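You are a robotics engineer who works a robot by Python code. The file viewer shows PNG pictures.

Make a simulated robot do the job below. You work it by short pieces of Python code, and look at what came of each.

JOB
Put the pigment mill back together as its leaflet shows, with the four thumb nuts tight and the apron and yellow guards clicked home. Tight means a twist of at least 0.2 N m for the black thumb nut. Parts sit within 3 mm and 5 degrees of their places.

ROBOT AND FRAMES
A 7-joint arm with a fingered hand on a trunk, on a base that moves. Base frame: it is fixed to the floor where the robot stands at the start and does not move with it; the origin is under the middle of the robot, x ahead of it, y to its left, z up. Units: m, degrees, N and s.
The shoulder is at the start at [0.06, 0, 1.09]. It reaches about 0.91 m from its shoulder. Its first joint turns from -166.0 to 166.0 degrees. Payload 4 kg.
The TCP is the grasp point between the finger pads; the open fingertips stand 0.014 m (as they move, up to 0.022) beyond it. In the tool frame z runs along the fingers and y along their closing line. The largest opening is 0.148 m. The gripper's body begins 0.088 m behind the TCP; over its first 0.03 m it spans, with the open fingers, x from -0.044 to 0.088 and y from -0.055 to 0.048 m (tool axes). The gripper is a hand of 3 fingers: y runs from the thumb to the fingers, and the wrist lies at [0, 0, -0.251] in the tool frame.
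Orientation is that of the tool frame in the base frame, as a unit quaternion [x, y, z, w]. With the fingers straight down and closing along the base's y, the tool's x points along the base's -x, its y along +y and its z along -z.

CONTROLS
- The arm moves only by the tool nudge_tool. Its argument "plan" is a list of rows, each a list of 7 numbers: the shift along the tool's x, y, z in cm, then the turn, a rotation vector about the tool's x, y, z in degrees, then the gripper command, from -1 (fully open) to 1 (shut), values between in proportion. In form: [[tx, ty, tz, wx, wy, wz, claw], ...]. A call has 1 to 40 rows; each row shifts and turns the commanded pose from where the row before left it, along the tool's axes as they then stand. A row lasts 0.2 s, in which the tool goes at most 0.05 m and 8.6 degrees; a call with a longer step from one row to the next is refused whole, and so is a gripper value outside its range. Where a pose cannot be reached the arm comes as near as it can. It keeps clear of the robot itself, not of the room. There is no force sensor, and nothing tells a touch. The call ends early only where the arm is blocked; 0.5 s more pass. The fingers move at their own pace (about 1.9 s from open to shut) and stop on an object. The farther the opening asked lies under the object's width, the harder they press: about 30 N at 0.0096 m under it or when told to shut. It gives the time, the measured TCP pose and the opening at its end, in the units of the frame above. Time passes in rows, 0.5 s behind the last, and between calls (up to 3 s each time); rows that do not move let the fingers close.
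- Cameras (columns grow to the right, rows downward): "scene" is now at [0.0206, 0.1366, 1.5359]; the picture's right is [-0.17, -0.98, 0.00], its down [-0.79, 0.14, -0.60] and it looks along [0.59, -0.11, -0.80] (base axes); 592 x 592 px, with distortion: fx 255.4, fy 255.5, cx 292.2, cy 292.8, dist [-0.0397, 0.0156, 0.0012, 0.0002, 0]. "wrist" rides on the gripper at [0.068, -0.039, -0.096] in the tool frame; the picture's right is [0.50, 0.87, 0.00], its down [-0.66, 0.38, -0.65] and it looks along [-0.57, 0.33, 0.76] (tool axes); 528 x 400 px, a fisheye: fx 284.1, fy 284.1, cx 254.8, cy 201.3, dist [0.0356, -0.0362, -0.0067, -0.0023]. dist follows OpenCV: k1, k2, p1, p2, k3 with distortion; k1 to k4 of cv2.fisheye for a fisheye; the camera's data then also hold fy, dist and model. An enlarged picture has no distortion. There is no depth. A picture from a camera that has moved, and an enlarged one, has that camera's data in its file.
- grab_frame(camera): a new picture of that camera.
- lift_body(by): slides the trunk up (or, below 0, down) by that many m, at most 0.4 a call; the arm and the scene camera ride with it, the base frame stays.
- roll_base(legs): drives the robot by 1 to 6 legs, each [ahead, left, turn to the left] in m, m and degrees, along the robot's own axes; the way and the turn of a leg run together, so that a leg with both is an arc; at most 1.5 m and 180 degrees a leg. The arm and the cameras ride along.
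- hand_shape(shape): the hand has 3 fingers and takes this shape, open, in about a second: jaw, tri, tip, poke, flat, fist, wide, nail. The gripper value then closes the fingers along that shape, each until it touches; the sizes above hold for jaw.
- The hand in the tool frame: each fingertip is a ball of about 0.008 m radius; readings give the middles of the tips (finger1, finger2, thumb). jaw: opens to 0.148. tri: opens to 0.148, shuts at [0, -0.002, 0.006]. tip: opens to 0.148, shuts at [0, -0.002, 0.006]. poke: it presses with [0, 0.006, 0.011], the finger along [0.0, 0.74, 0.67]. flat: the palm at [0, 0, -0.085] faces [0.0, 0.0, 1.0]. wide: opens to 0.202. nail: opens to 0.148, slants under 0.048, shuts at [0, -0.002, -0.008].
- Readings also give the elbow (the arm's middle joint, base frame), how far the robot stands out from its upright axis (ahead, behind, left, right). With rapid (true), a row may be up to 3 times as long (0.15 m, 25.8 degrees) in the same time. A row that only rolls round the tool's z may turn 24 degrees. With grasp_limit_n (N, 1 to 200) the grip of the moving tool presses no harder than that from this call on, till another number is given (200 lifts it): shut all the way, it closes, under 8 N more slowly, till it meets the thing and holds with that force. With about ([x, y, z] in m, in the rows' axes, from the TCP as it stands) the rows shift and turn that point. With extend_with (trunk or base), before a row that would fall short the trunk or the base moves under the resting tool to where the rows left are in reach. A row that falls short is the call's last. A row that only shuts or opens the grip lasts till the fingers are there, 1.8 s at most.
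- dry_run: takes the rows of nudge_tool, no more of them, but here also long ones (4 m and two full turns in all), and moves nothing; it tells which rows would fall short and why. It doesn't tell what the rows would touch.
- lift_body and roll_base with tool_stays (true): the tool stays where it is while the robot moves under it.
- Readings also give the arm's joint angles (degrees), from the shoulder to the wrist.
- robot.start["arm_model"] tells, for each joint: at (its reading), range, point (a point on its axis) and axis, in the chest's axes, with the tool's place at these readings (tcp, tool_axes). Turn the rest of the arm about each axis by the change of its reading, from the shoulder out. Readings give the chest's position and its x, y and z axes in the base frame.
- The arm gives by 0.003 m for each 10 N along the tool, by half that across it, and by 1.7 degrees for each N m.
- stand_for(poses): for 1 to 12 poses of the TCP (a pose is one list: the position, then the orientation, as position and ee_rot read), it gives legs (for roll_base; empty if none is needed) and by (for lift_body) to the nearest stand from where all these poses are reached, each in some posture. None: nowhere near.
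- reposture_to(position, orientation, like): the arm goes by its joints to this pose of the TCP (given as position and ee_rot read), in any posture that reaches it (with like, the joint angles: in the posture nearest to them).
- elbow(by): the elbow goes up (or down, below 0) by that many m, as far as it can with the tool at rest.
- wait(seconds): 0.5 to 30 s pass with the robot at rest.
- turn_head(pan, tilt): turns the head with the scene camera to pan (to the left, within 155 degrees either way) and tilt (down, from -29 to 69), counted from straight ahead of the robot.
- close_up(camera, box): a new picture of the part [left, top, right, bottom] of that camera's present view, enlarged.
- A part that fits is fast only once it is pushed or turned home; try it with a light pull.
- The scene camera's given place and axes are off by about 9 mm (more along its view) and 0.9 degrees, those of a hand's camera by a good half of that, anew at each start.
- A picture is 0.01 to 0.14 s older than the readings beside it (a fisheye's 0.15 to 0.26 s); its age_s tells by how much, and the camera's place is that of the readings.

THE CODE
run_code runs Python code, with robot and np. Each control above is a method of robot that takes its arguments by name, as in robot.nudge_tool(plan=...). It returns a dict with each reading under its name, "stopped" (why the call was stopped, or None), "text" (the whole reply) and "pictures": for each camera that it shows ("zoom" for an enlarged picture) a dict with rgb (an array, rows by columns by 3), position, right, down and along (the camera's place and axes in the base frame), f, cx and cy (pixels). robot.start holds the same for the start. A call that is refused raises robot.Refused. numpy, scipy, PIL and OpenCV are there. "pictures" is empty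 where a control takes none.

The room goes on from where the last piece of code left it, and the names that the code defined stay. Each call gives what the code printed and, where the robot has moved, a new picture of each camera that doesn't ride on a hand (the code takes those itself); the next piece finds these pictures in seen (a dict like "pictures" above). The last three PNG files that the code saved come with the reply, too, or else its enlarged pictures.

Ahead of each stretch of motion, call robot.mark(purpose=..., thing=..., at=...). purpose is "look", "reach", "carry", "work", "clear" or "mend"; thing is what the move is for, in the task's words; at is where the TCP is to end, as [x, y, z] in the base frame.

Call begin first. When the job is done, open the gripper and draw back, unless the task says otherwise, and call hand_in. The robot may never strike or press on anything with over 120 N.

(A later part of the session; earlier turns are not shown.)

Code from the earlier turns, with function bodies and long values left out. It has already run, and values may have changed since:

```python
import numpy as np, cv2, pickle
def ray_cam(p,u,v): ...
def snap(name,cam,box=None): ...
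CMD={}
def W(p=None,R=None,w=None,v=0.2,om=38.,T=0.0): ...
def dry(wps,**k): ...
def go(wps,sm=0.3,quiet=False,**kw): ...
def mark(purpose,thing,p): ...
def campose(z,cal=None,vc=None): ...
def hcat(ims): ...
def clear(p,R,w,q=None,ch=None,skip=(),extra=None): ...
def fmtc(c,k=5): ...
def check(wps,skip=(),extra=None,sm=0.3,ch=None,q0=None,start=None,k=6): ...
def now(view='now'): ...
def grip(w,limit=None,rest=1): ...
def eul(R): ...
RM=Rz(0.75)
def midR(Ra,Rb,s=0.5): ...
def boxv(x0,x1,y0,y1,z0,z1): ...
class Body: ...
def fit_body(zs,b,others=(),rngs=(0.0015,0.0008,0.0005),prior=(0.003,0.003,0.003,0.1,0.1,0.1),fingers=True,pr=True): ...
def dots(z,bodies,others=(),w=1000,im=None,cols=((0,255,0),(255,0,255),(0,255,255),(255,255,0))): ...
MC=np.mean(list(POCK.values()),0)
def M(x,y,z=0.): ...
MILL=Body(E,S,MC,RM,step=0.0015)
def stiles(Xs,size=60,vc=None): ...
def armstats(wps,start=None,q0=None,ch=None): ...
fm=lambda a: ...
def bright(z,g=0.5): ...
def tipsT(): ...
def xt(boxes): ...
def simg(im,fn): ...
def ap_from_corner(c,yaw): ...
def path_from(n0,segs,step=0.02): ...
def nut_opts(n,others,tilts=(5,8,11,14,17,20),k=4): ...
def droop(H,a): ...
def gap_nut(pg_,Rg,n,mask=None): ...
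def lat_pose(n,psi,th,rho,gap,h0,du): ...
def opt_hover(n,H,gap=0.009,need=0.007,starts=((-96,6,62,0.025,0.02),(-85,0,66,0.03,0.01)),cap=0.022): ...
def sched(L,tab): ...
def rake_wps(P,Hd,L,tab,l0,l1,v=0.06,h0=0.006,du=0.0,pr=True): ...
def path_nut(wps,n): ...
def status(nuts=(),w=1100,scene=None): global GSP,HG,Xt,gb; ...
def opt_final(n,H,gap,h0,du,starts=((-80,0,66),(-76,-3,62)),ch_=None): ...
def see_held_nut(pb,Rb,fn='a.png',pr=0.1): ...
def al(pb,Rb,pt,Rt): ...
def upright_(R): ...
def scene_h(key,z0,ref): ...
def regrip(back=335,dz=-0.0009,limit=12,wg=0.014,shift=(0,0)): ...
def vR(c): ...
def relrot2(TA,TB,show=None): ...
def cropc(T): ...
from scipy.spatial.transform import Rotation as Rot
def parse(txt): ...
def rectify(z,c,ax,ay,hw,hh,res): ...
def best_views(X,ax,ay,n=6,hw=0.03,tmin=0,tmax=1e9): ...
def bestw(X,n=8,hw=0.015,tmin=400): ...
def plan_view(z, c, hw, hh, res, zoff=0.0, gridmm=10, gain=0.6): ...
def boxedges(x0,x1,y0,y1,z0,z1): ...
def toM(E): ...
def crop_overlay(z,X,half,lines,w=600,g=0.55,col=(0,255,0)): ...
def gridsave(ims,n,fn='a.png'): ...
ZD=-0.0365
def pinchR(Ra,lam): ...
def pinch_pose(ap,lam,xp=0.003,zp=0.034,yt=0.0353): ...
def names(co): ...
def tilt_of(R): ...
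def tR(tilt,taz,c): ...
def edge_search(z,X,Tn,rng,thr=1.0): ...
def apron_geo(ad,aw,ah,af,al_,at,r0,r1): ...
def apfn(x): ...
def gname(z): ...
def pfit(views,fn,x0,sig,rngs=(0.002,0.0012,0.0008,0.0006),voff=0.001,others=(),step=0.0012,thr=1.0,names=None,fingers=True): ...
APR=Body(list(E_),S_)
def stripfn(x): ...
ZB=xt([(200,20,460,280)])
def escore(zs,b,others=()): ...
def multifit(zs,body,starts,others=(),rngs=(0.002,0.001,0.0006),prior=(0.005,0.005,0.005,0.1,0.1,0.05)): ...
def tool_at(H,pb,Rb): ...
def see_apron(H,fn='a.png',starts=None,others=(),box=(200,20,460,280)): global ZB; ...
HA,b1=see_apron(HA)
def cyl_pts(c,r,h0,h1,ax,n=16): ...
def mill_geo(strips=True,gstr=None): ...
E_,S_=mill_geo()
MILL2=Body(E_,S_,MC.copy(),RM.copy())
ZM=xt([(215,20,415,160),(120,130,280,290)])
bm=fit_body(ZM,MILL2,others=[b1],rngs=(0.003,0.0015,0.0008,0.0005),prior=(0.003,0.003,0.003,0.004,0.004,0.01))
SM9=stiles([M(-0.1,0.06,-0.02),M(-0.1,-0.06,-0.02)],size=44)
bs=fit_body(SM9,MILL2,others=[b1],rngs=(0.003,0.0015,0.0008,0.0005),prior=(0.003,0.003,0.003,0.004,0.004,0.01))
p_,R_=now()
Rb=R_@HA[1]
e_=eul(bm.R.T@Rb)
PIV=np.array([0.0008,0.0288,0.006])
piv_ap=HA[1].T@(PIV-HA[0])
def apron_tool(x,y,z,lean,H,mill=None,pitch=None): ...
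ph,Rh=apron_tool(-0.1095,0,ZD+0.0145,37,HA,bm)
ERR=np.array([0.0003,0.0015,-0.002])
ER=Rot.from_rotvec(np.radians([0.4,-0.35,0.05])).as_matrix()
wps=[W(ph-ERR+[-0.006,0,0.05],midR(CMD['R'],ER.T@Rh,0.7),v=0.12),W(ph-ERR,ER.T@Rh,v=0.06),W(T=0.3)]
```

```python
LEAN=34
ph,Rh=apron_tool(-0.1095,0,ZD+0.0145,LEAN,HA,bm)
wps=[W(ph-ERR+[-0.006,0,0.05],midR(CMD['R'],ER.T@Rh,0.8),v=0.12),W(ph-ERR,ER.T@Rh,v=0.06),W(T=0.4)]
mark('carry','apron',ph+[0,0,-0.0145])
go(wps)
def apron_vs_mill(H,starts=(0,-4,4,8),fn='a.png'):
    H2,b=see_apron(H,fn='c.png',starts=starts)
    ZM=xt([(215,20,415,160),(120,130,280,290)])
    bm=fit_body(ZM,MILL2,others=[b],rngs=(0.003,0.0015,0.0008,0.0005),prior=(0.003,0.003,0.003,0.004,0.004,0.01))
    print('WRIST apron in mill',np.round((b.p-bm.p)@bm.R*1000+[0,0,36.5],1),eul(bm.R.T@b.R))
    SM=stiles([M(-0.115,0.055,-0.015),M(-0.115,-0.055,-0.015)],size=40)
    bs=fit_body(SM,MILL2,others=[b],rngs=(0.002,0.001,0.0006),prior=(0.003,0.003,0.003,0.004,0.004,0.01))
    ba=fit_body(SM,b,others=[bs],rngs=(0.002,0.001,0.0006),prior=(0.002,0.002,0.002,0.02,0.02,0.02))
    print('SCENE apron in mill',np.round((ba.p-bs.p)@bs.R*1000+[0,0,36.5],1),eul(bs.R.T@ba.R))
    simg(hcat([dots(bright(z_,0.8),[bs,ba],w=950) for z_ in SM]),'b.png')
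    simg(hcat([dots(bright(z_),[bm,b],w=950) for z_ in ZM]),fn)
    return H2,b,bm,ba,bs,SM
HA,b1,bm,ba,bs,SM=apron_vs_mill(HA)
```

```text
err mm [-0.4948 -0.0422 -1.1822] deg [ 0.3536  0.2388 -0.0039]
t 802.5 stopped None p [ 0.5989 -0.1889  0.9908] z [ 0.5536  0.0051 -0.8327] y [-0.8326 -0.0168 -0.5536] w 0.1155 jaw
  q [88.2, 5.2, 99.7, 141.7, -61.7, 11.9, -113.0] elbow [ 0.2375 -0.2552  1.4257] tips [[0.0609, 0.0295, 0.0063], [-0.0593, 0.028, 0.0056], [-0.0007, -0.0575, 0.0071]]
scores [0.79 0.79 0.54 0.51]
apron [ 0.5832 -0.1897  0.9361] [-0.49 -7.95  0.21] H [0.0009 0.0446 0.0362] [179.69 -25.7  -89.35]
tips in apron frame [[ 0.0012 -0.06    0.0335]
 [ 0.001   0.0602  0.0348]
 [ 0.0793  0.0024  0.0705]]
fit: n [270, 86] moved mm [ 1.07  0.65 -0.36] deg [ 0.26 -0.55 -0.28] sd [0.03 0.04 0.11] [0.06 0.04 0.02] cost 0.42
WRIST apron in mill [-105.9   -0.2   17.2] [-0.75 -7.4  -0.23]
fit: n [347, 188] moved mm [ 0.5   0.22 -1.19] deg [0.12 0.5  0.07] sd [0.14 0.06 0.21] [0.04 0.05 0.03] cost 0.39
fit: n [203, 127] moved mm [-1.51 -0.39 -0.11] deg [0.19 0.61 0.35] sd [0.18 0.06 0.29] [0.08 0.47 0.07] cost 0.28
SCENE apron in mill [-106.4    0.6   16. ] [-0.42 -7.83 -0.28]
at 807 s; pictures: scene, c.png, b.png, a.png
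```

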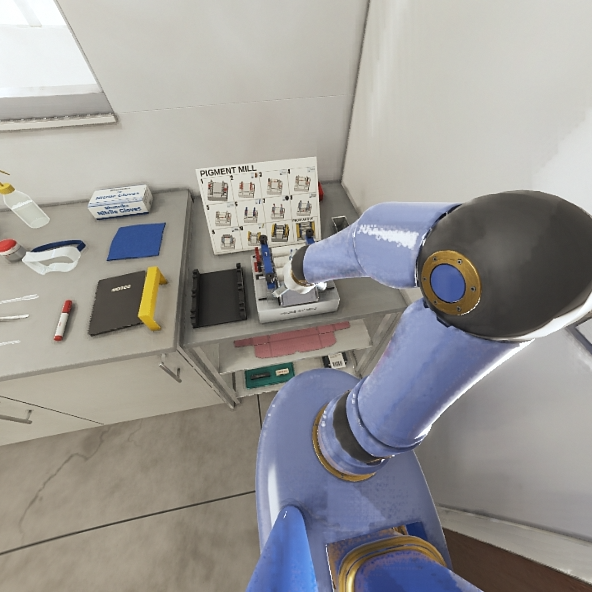

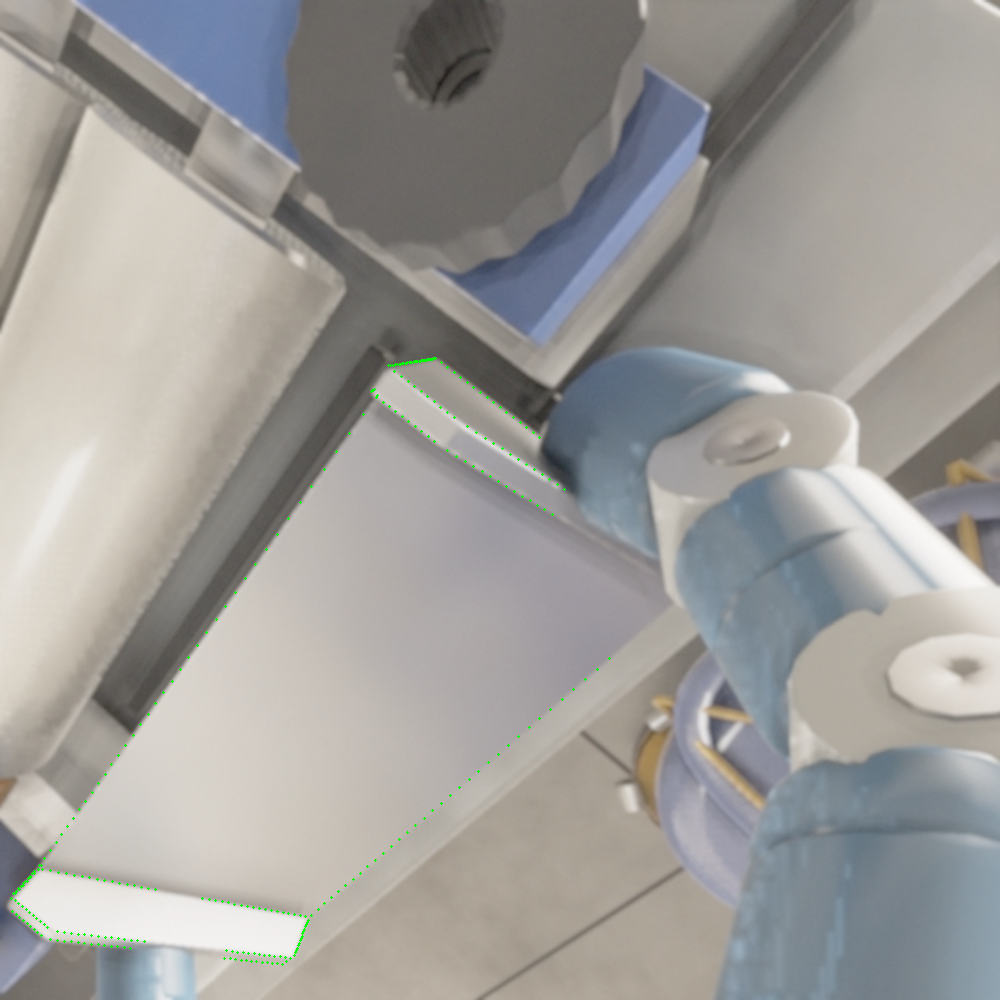

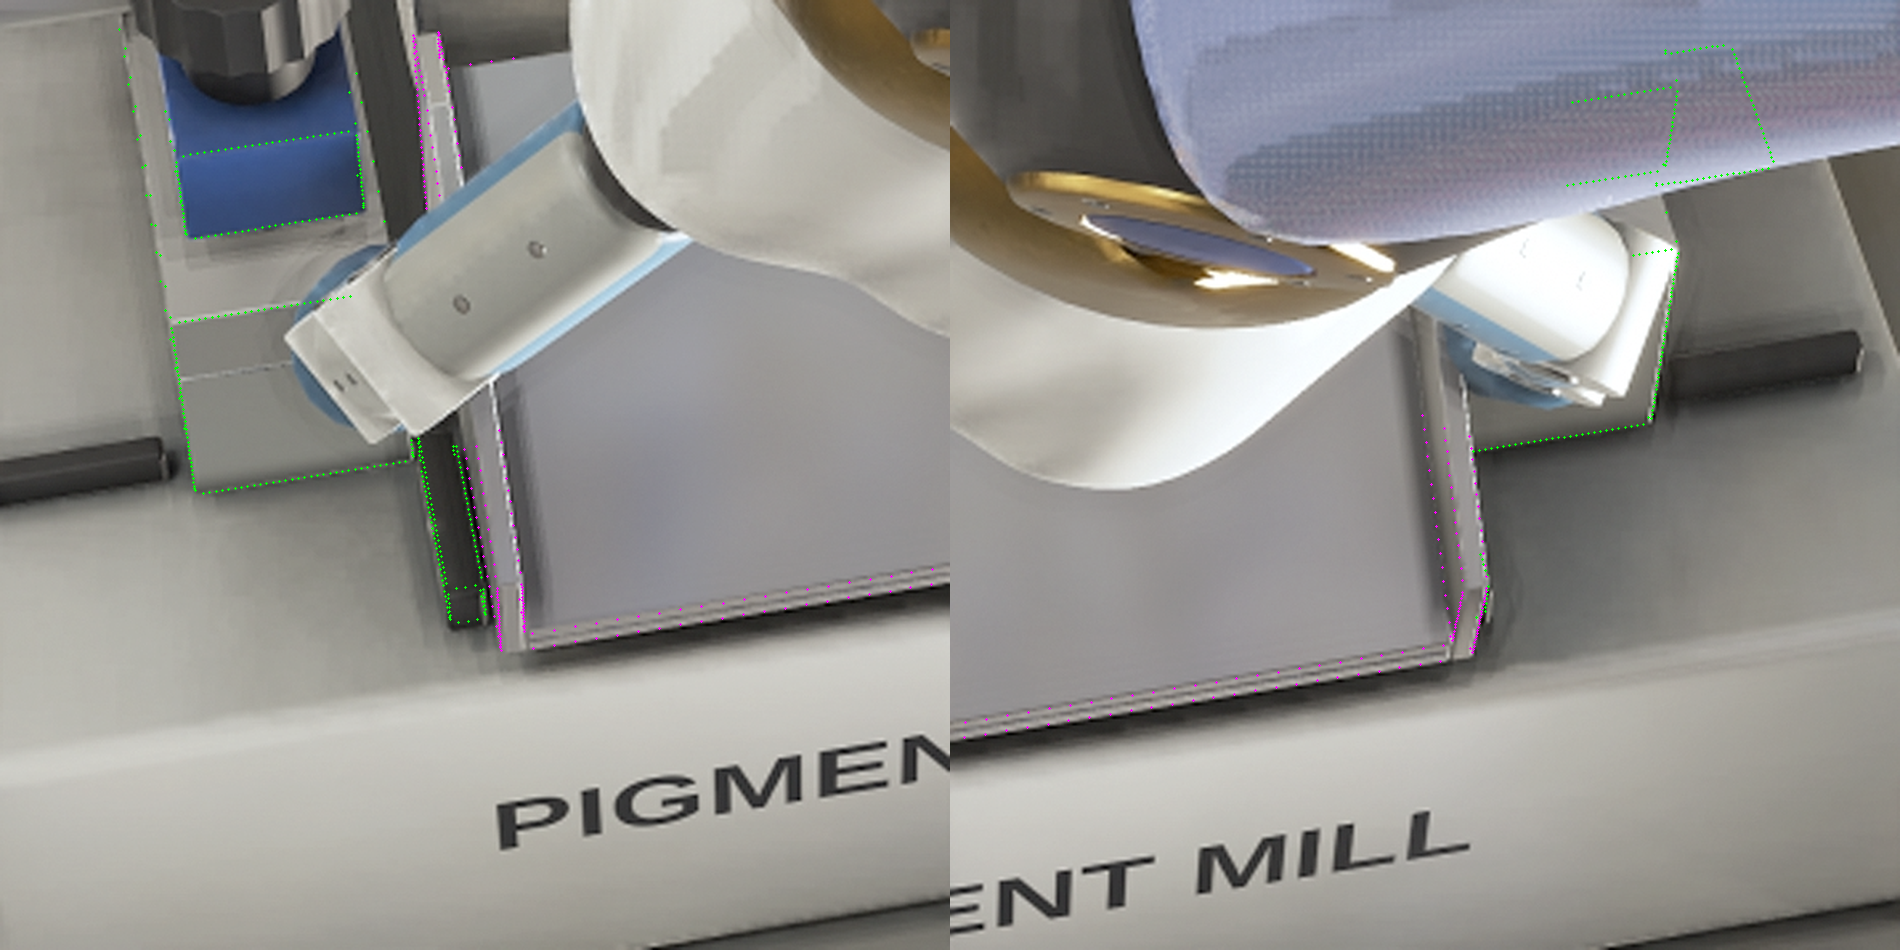

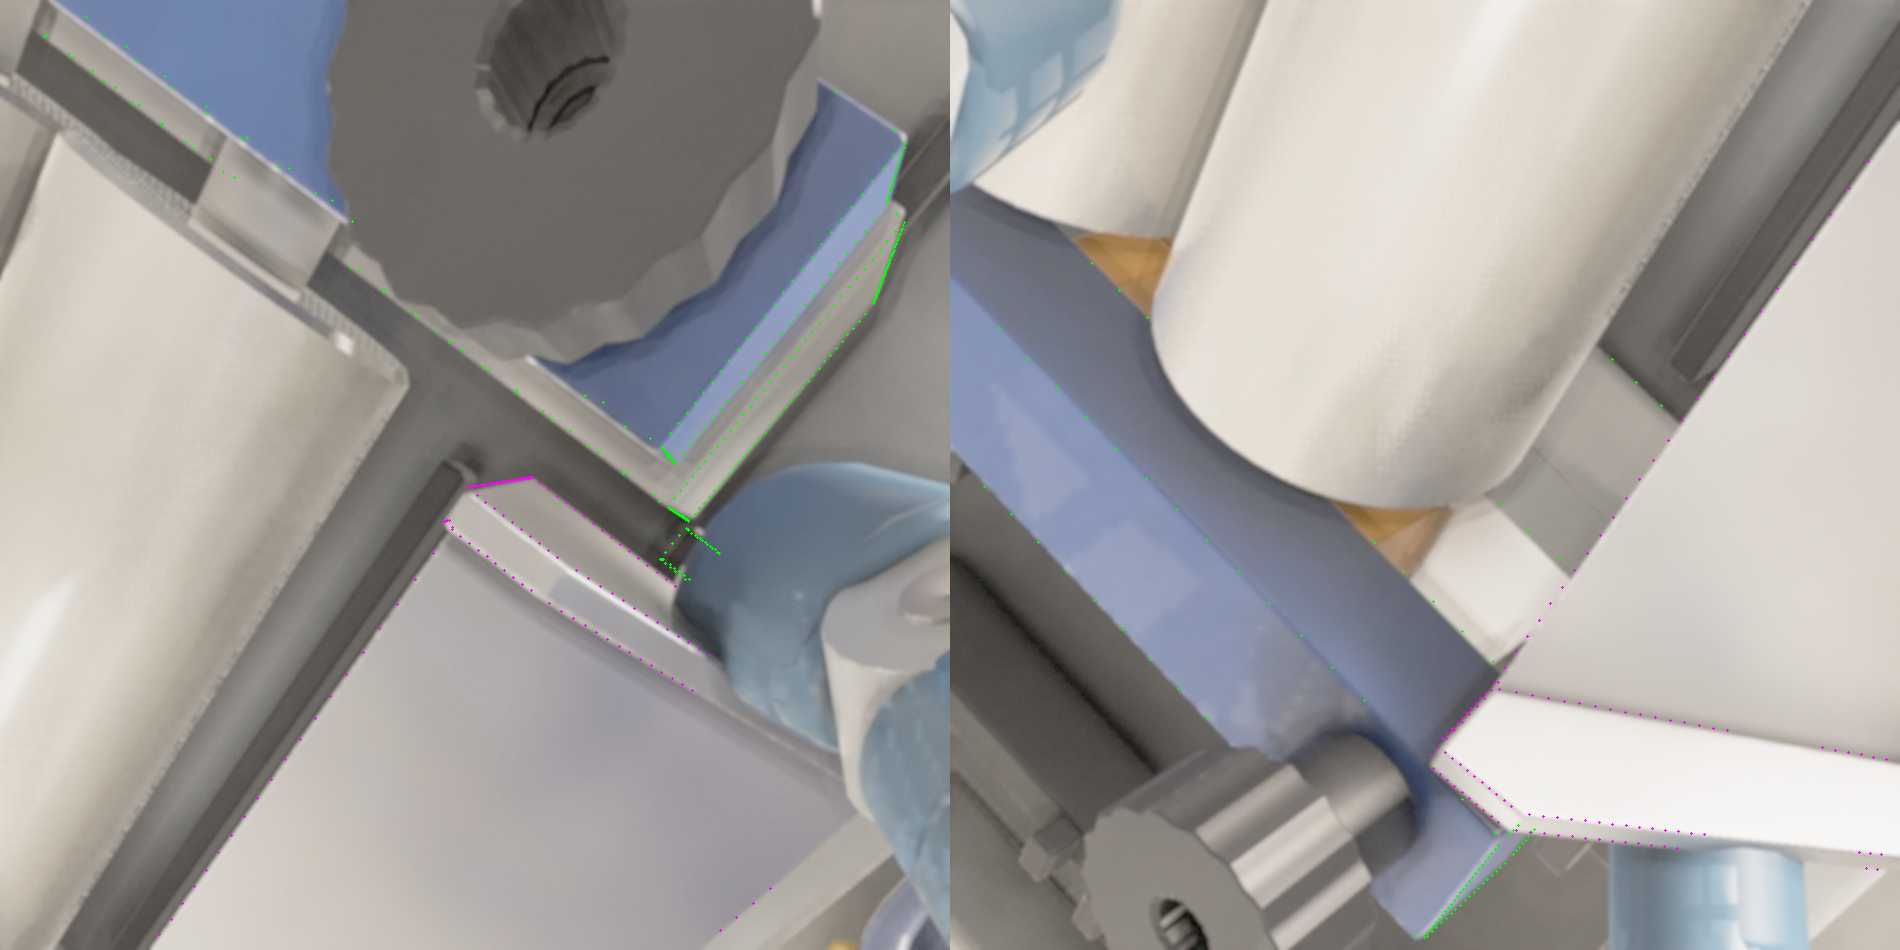

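```python
def hit_plane(z,uv,w,n,d0):
    s=z['rgb'].shape[1]/w; pos,Rc=campose(z); dv=Rc@ray_cam(z,uv[0]*s,uv[1]*s).ravel()
    t=(d0-n@pos)/(n@dv); return pos+t*dv
snap('now','wrist'); p_,R_=now()
tp=(p_+tipsT()@R_.T-bm.p)@bm.R; print('tips in mill',np.round(tp*1000,1))
print('cam',(campose(ZB[0])[0]-bm.p)@bm.R)
for uv in [(545,425),(560,392),(600,362),(640,348),(700,355)]:
    print(uv,[np.round((hit_plane(ZB[0],uv,1000,np.array([0,0,1.]),MC[2]+tp[0,2]+dz_)-bm.p)@bm.R*1000,1) for dz_ in (0,0.004)])
```

```text
tips in mill [[-109.3  -59.7   14.9]
 [-109.    60.5   14.6]
 [ -36.3    2.9   60.9]]
cam [-0.1074 -0.062   0.1308]
(545, 425) [array([-101.2,  -58.2,   16.5]), array([-101.4,  -58.3,   20.5])]
(560, 392) [array([-99.9, -61.9,  16.5]), array([-100.2,  -61.9,   20.5])]
(600, 362) [array([-101.2,  -66.8,   16.5]), array([-101.4,  -66.6,   20.5])]
(640, 348) [array([-103.7,  -70.1,   16.5]), array([-103.8,  -69.8,   20.5])]
(700, 355) [array([-109.3,  -72.8,   16.6]), array([-109.2,  -72.4,   20.6])]
at 809 s; pictures: none, as the robot has not moved
```

```python
def about_piv(dp,drot,piv=PIV):
    """shift the pivot by dp (mill axes, mm) and turn about it by drot (mill axes, deg); returns a new commanded pose"""
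    Rr=Rot.from_rotvec(np.radians(RM@np.array(drot,float))).as_matrix()
    pv=CMD['p']+CMD['R']@piv; R=Rr@CMD['R']
    return pv+RM@np.array(dp,float)/1000-R@piv,R
pa,Ra=about_piv((1.5,0.0,-4),(0.5,0.5,0.25)); pb_,Rb_=about_piv((2.3,0.0,-16.3),(0.5,1.0,0.25))
go([W(pa,Ra,v=0.02),W(pb_,Rb_,v=0.02),W(T=0.3)])
HA,b1,bm,ba,bs,SM=apron_vs_mill(HA,starts=(0,4,7))
```

```text
err mm [ 0.3564  0.2184 -0.0293] deg [-0.1653 -0.0935  0.0551]
t 812.5 stopped None p [ 0.6024 -0.1887  0.9753] z [ 0.5438  0.0076 -0.8392] y [-0.8389 -0.0216 -0.5438] w 0.115 jaw
  q [58.9, 6.4, 70.1, 141.7, -74.3, 10.9, -101.4] elbow [ 0.255  -0.2594  1.421 ] tips [[0.0623, 0.0281, 0.0063], [-0.0597, 0.0273, 0.0064], [-0.0007, -0.0575, 0.0071]]
scores [0.82 0.82 0.41]
apron [ 0.5808 -0.1906  0.9203] [-0.02  0.51  0.58] H [0.0009 0.0472 0.0336] [179.84 -33.49 -89.12]
tips in apron frame [[ 0.0016 -0.0612  0.0337]
 [ 0.0008  0.0608  0.0333]
 [ 0.0726  0.003   0.0799]]
fit: n [173, 99] moved mm [-0.27  0.29 -1.83] deg [-0.47  1.02  0.1 ] sd [0.02 0.04 0.11] [0.06 0.06 0.02] cost 0.39
WRIST apron in mill [-106.1    0.4   -0.1] [ 0.44 -0.52 -0.27]
fit: n [310, 181] moved mm [ 0.3   0.12 -0.8 ] deg [ 0.12  0.24 -0.03] sd [0.13 0.06 0.22] [0.04 0.06 0.03] cost 0.37
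fit: n [204, 124] moved mm [0.25 0.49 1.  ] deg [0.01 1.08 0.06] sd [0.24 0.07 0.36] [0.1  0.81 0.08] cost 0.33
SCENE apron in mill [-106.9    0.5    1.3] [-0.11  1.35 -0.08]
at 817 s; pictures: scene, c.png, b.png, a.png
```

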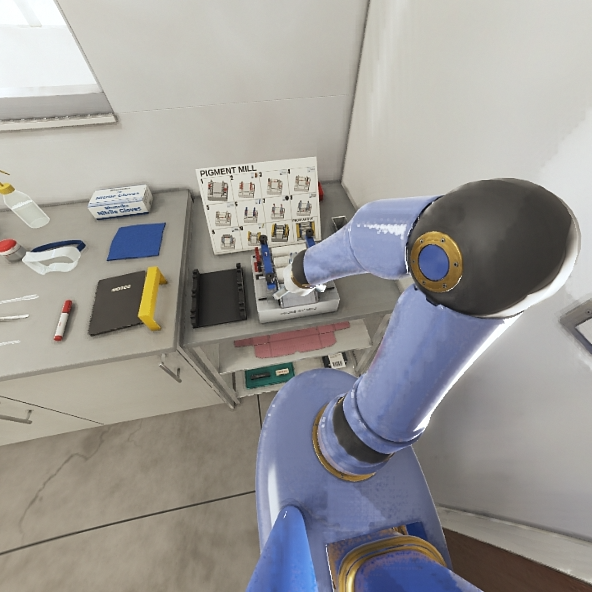

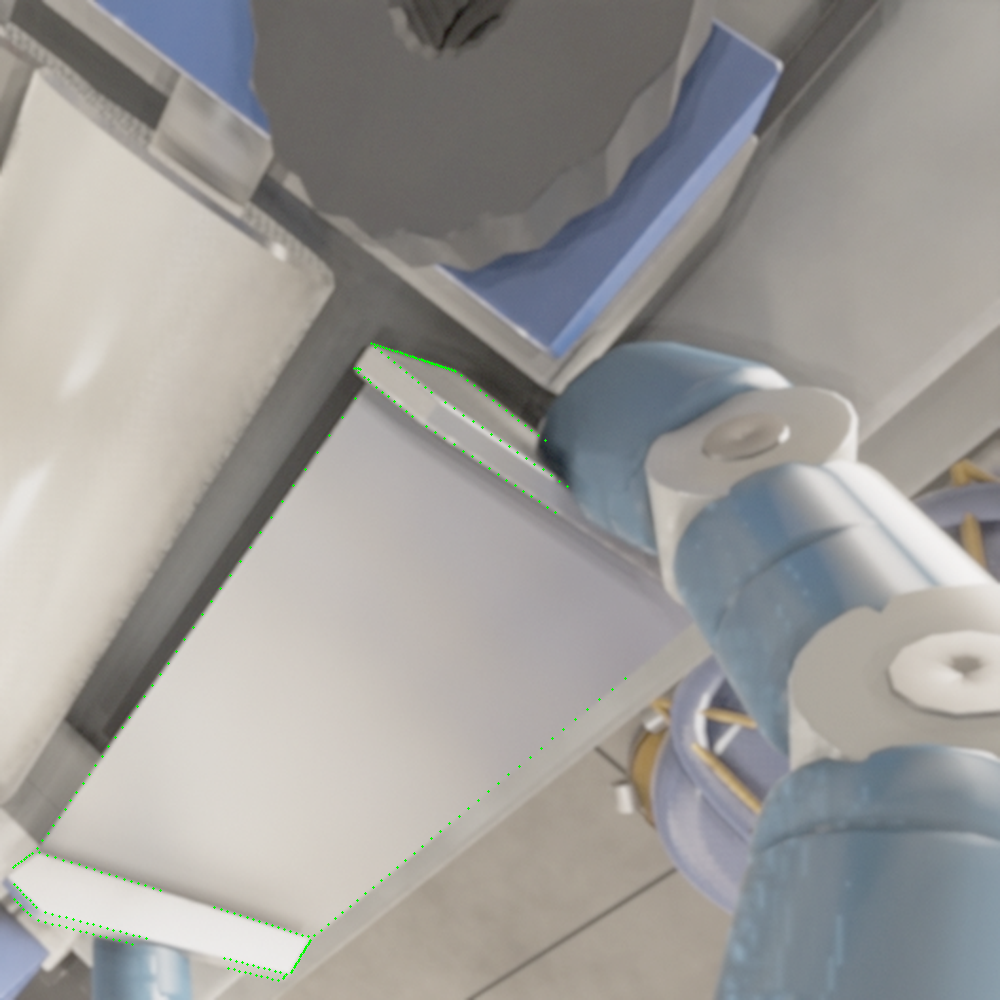

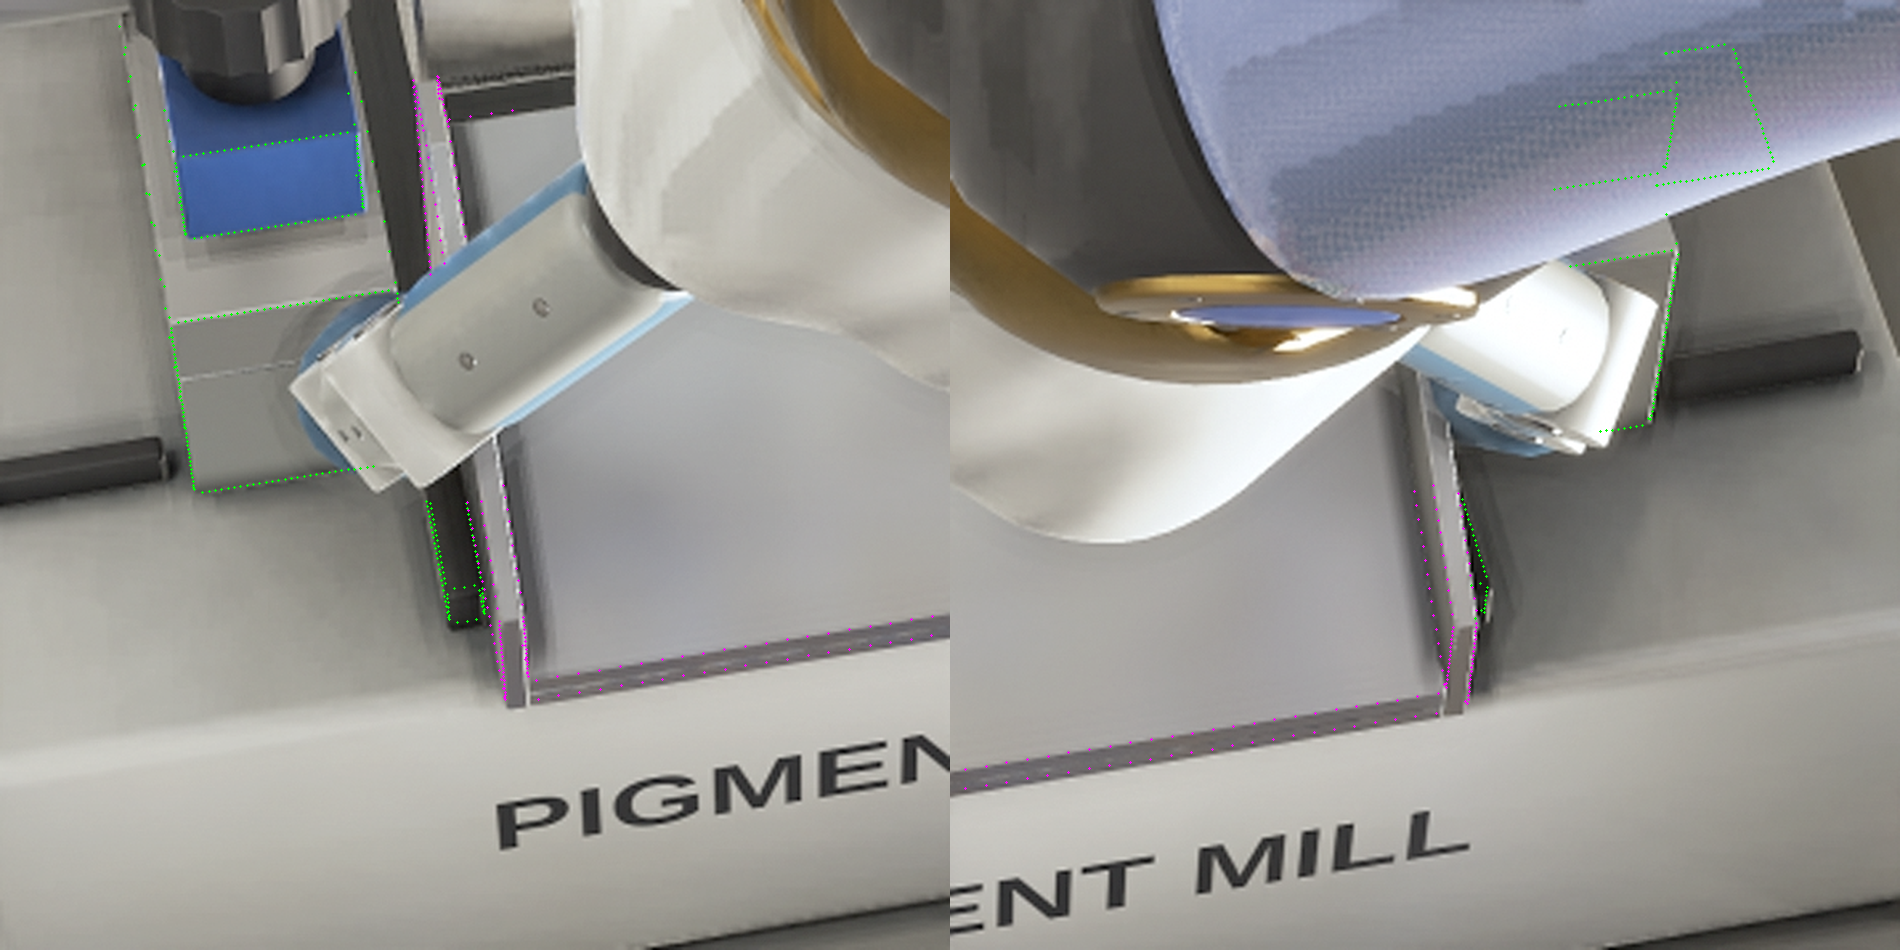

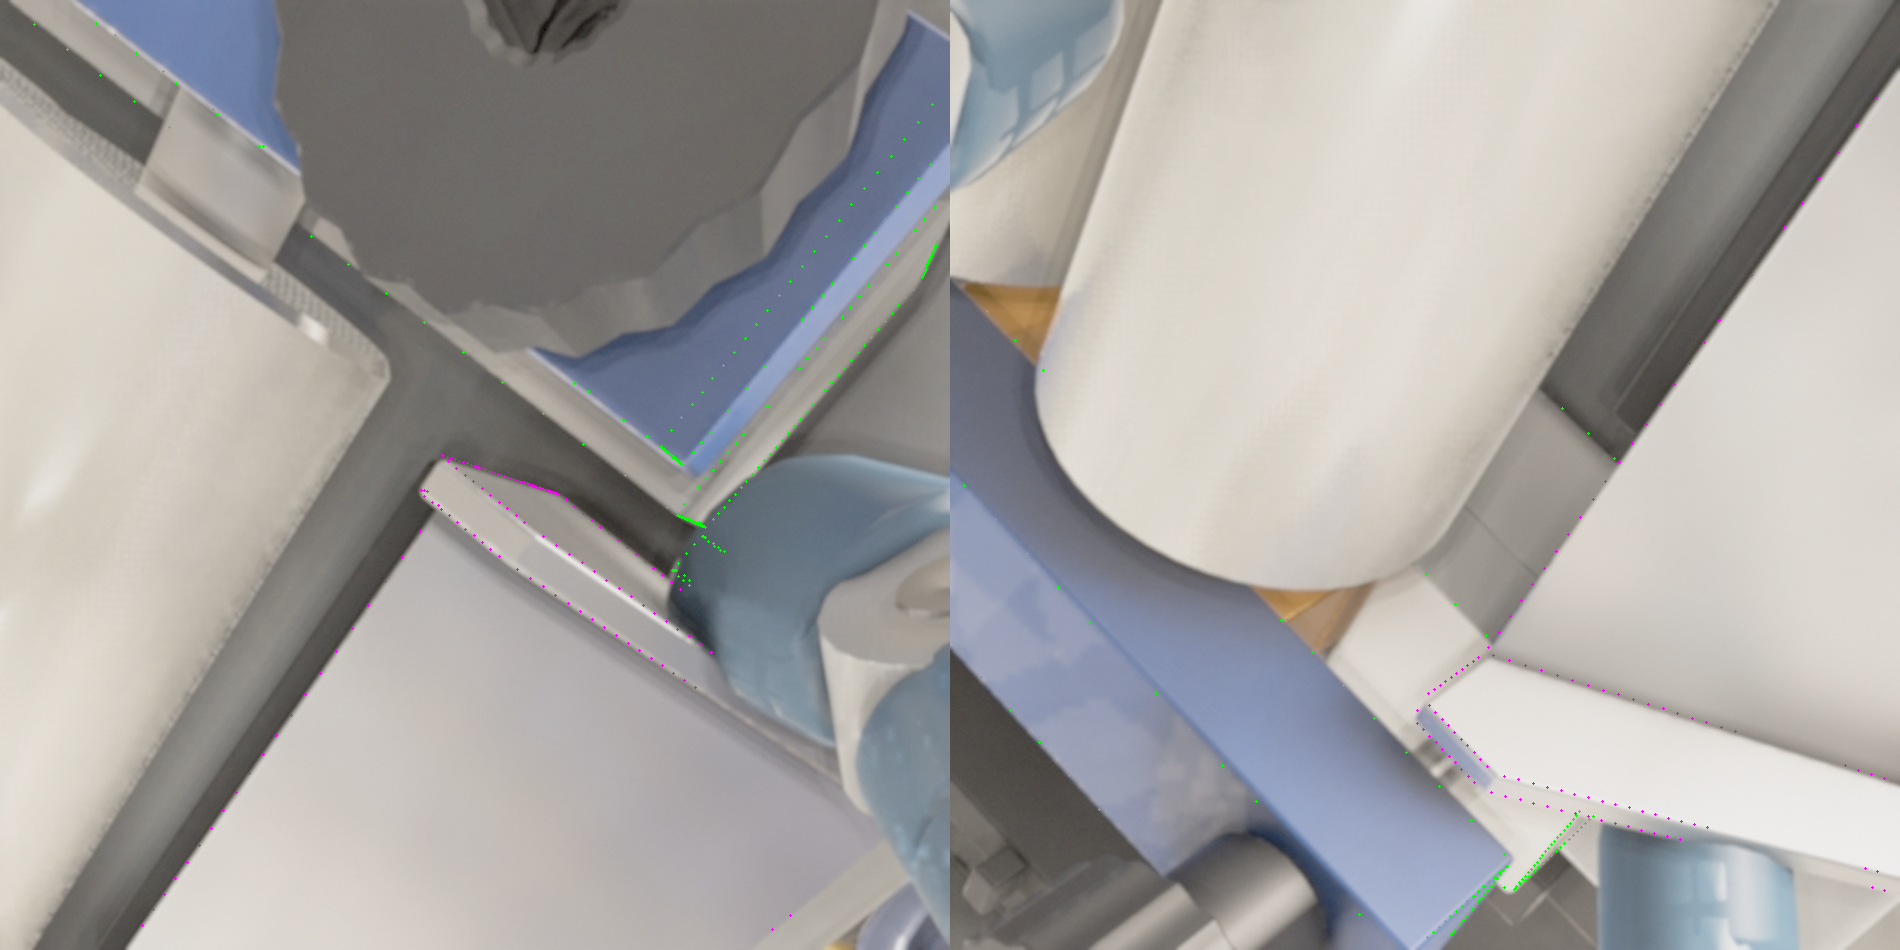

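```python
mark('work','apron',CMD['p']+[0.002,0,-0.008])
grip(0.140,rest=1)
def apron_free(guess,fn='a.png',dxs=(0,-0.003,-0.006),scene=True):
    global ZB
    ZB=xt([(200,20,460,280)]); snap('now','wrist'); p_,R_=now()
    b=multifit(ZB,APR,[(guess+RM@np.array([d_,0,0]),RM) for d_ in dxs],prior=(0.004,0.002,0.003,0.02,0.05,0.02))
    print('WRIST apron (read pose) in mill',np.round((b.p-MC)@RM*1000+[0,0,36.5],1),eul(RM.T@b.R))
    print('tips in apron frame',np.round((p_+tipsT()@R_.T-b.p)@b.R*1000,1).tolist(),'in mill',np.round((p_+tipsT()@R_.T-MC)@RM*1000,1).tolist())
    simg(dots(bright(ZB[0]),[b],w=900),fn)
    SM=stiles([M(-0.115,0.055,-0.015),M(-0.115,-0.055,-0.015)],size=40)
    bs=fit_body(SM,MILL2,others=[b],rngs=(0.002,0.001,0.0006),prior=(0.003,0.003,0.003,0.004,0.004,0.01),pr=False)
    ba=fit_body(SM,b.at(b.p+bs.p-MC,b.R),others=[bs],rngs=(0.0015,0.001,0.0006),prior=(0.002,0.002,0.001,0.01,0.01,0.02),pr=False)
    print('SCENE apron in mill',np.round((ba.p-bs.p)@bs.R*1000+[0,0,36.5],1),eul(bs.R.T@ba.R))
    simg(hcat([dots(bright(z_,0.8),[bs,ba],w=950) for z_ in SM]),'b.png')
    return b,SM
b2,SM=apron_free(b1.p)
```

```text
t 818.1 width 0.1388 r [0.0783 0.0785 0.0783] z [0.0059 0.006  0.0059] None
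scores [0.84 0.46 0.42]
WRIST apron (read pose) in mill [-106.8    0.3    0. ] [-0.05  0.48 -0.07]
tips in apron frame [[-8.1, -67.2, 28.0], [-9.9, 68.7, 26.9], [88.9, 2.2, 92.3]] in mill [[-114.8, -66.8, -8.3], [-116.4, 69.1, -9.5], [-17.2, 2.5, 55.1]]
SCENE apron in mill [-106.9    0.7    1. ] [-0.05 -0.21  0.06]
at 818 s; pictures: scene, a.png, b.png
```

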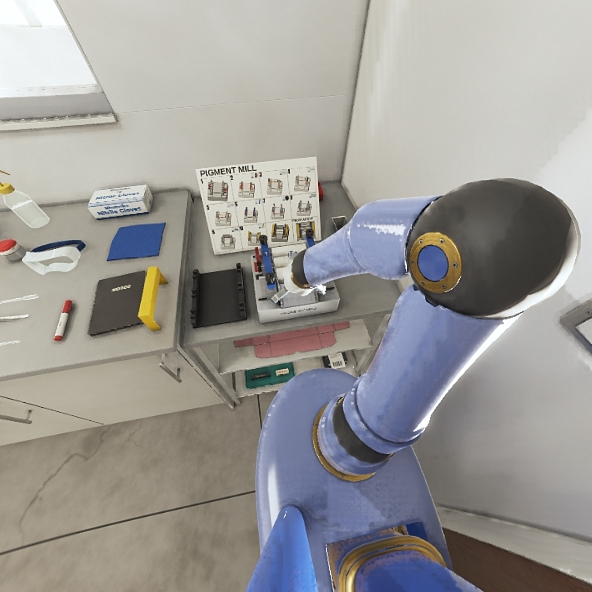

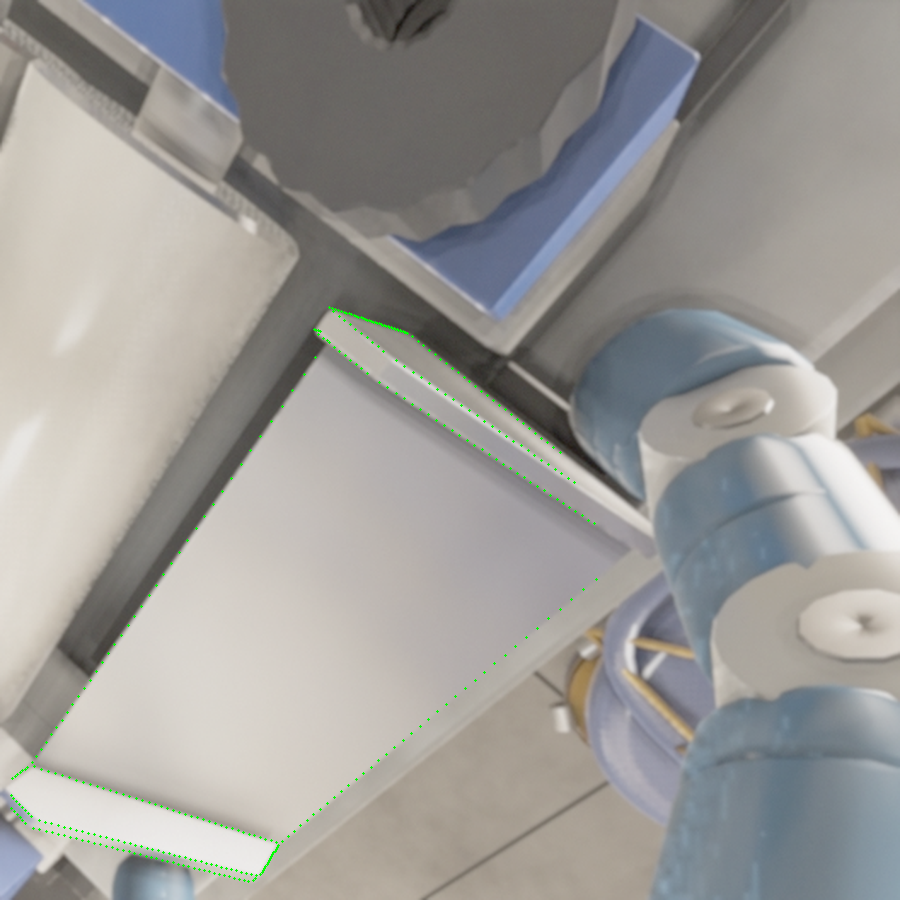

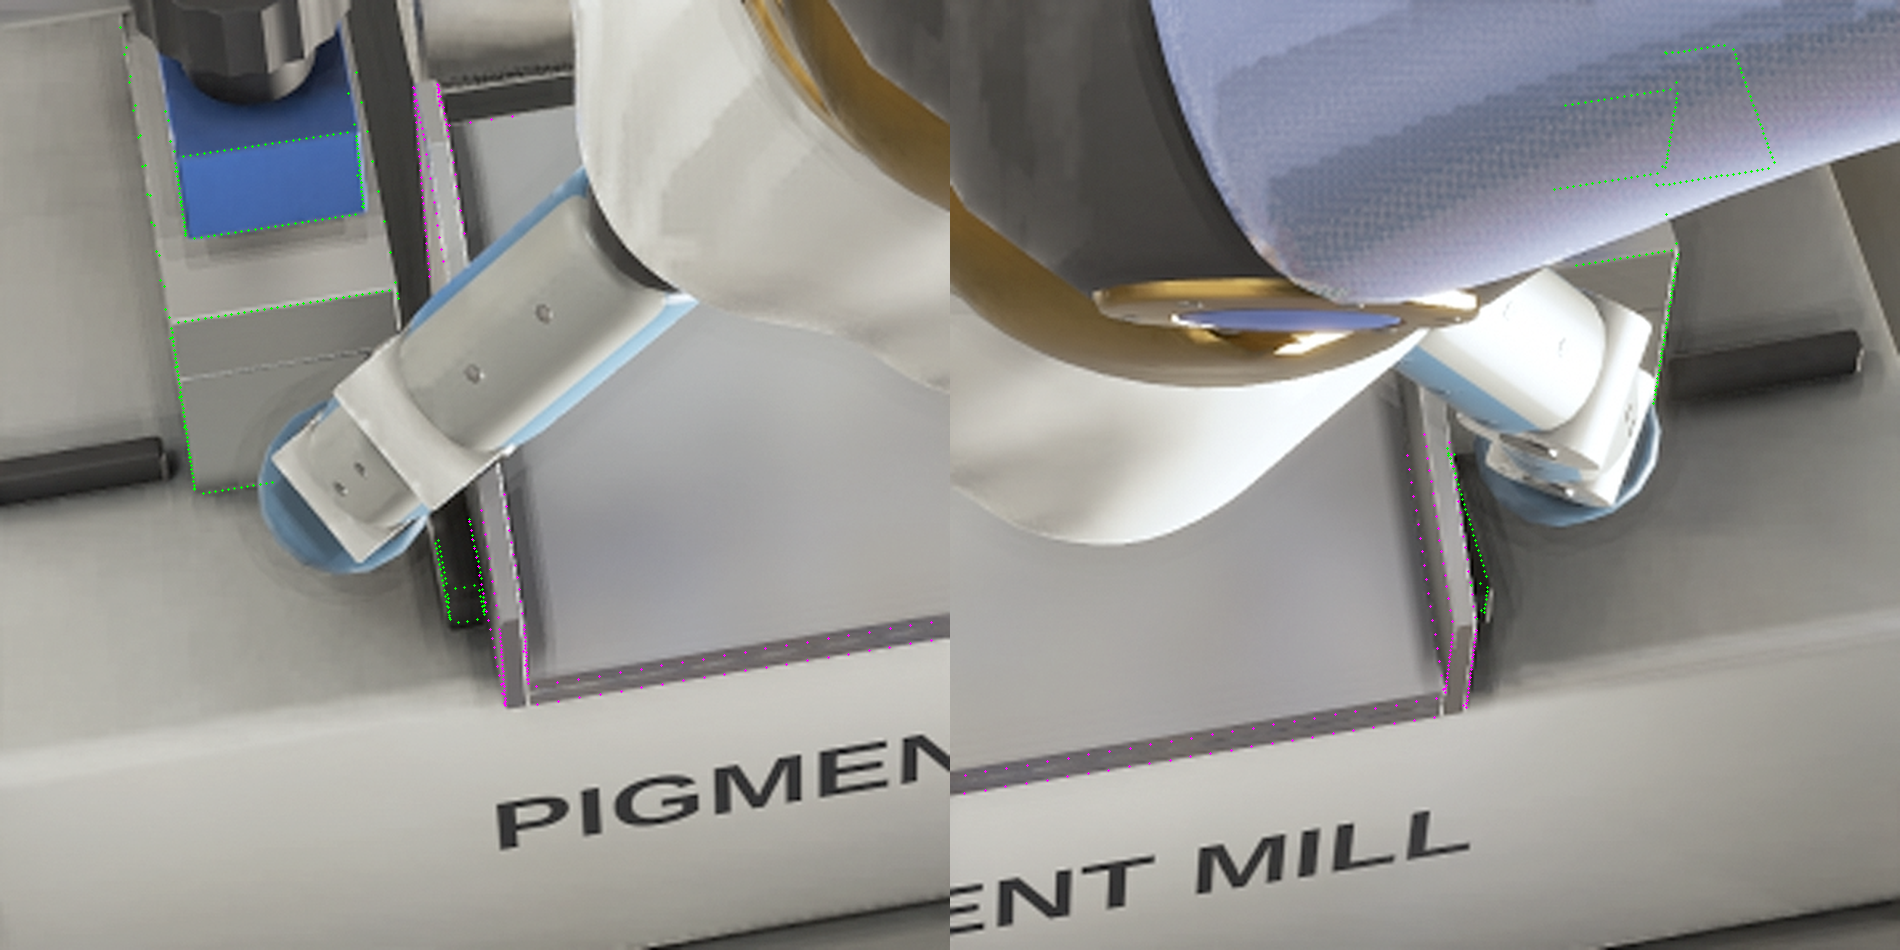

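```python
pa,Ra=about_piv((-5.5,-0.4,-5.5),(0,0,-0.4))
go([W(pa,Ra,w=0.136,v=0.04)],quiet=True)
grip(0.106,11,rest=1)
b2,SM=apron_free(b2.p+RM@np.array([0.006,0,0.002]),dxs=(0,-0.003,0.002,-0.006))
```

```text
err mm [-0.0824  0.3069  0.1707] deg [-0.0206  0.2283  0.07  ]
t 824.5 width 0.1155 r [0.0677 0.0658 0.058 ] z [0.0054 0.0061 0.0089] None
scores [0.77 0.76 0.42 0.42]
WRIST apron (read pose) in mill [-101.    -0.     3.5] [-0.05  3.75  0.29]
tips in apron frame [[-11.7, -61.2, 25.3], [-11.1, 59.7, 24.0], [59.9, 0.4, 73.2]] in mill [[-110.8, -61.2, -7.0], [-110.9, 59.7, -8.4], [-36.5, 0.8, 36.1]]
SCENE apron in mill [-101.8    0.7    3.8] [-0.09  3.81  0.38]
at 827 s; pictures: scene, a.png, b.png
```

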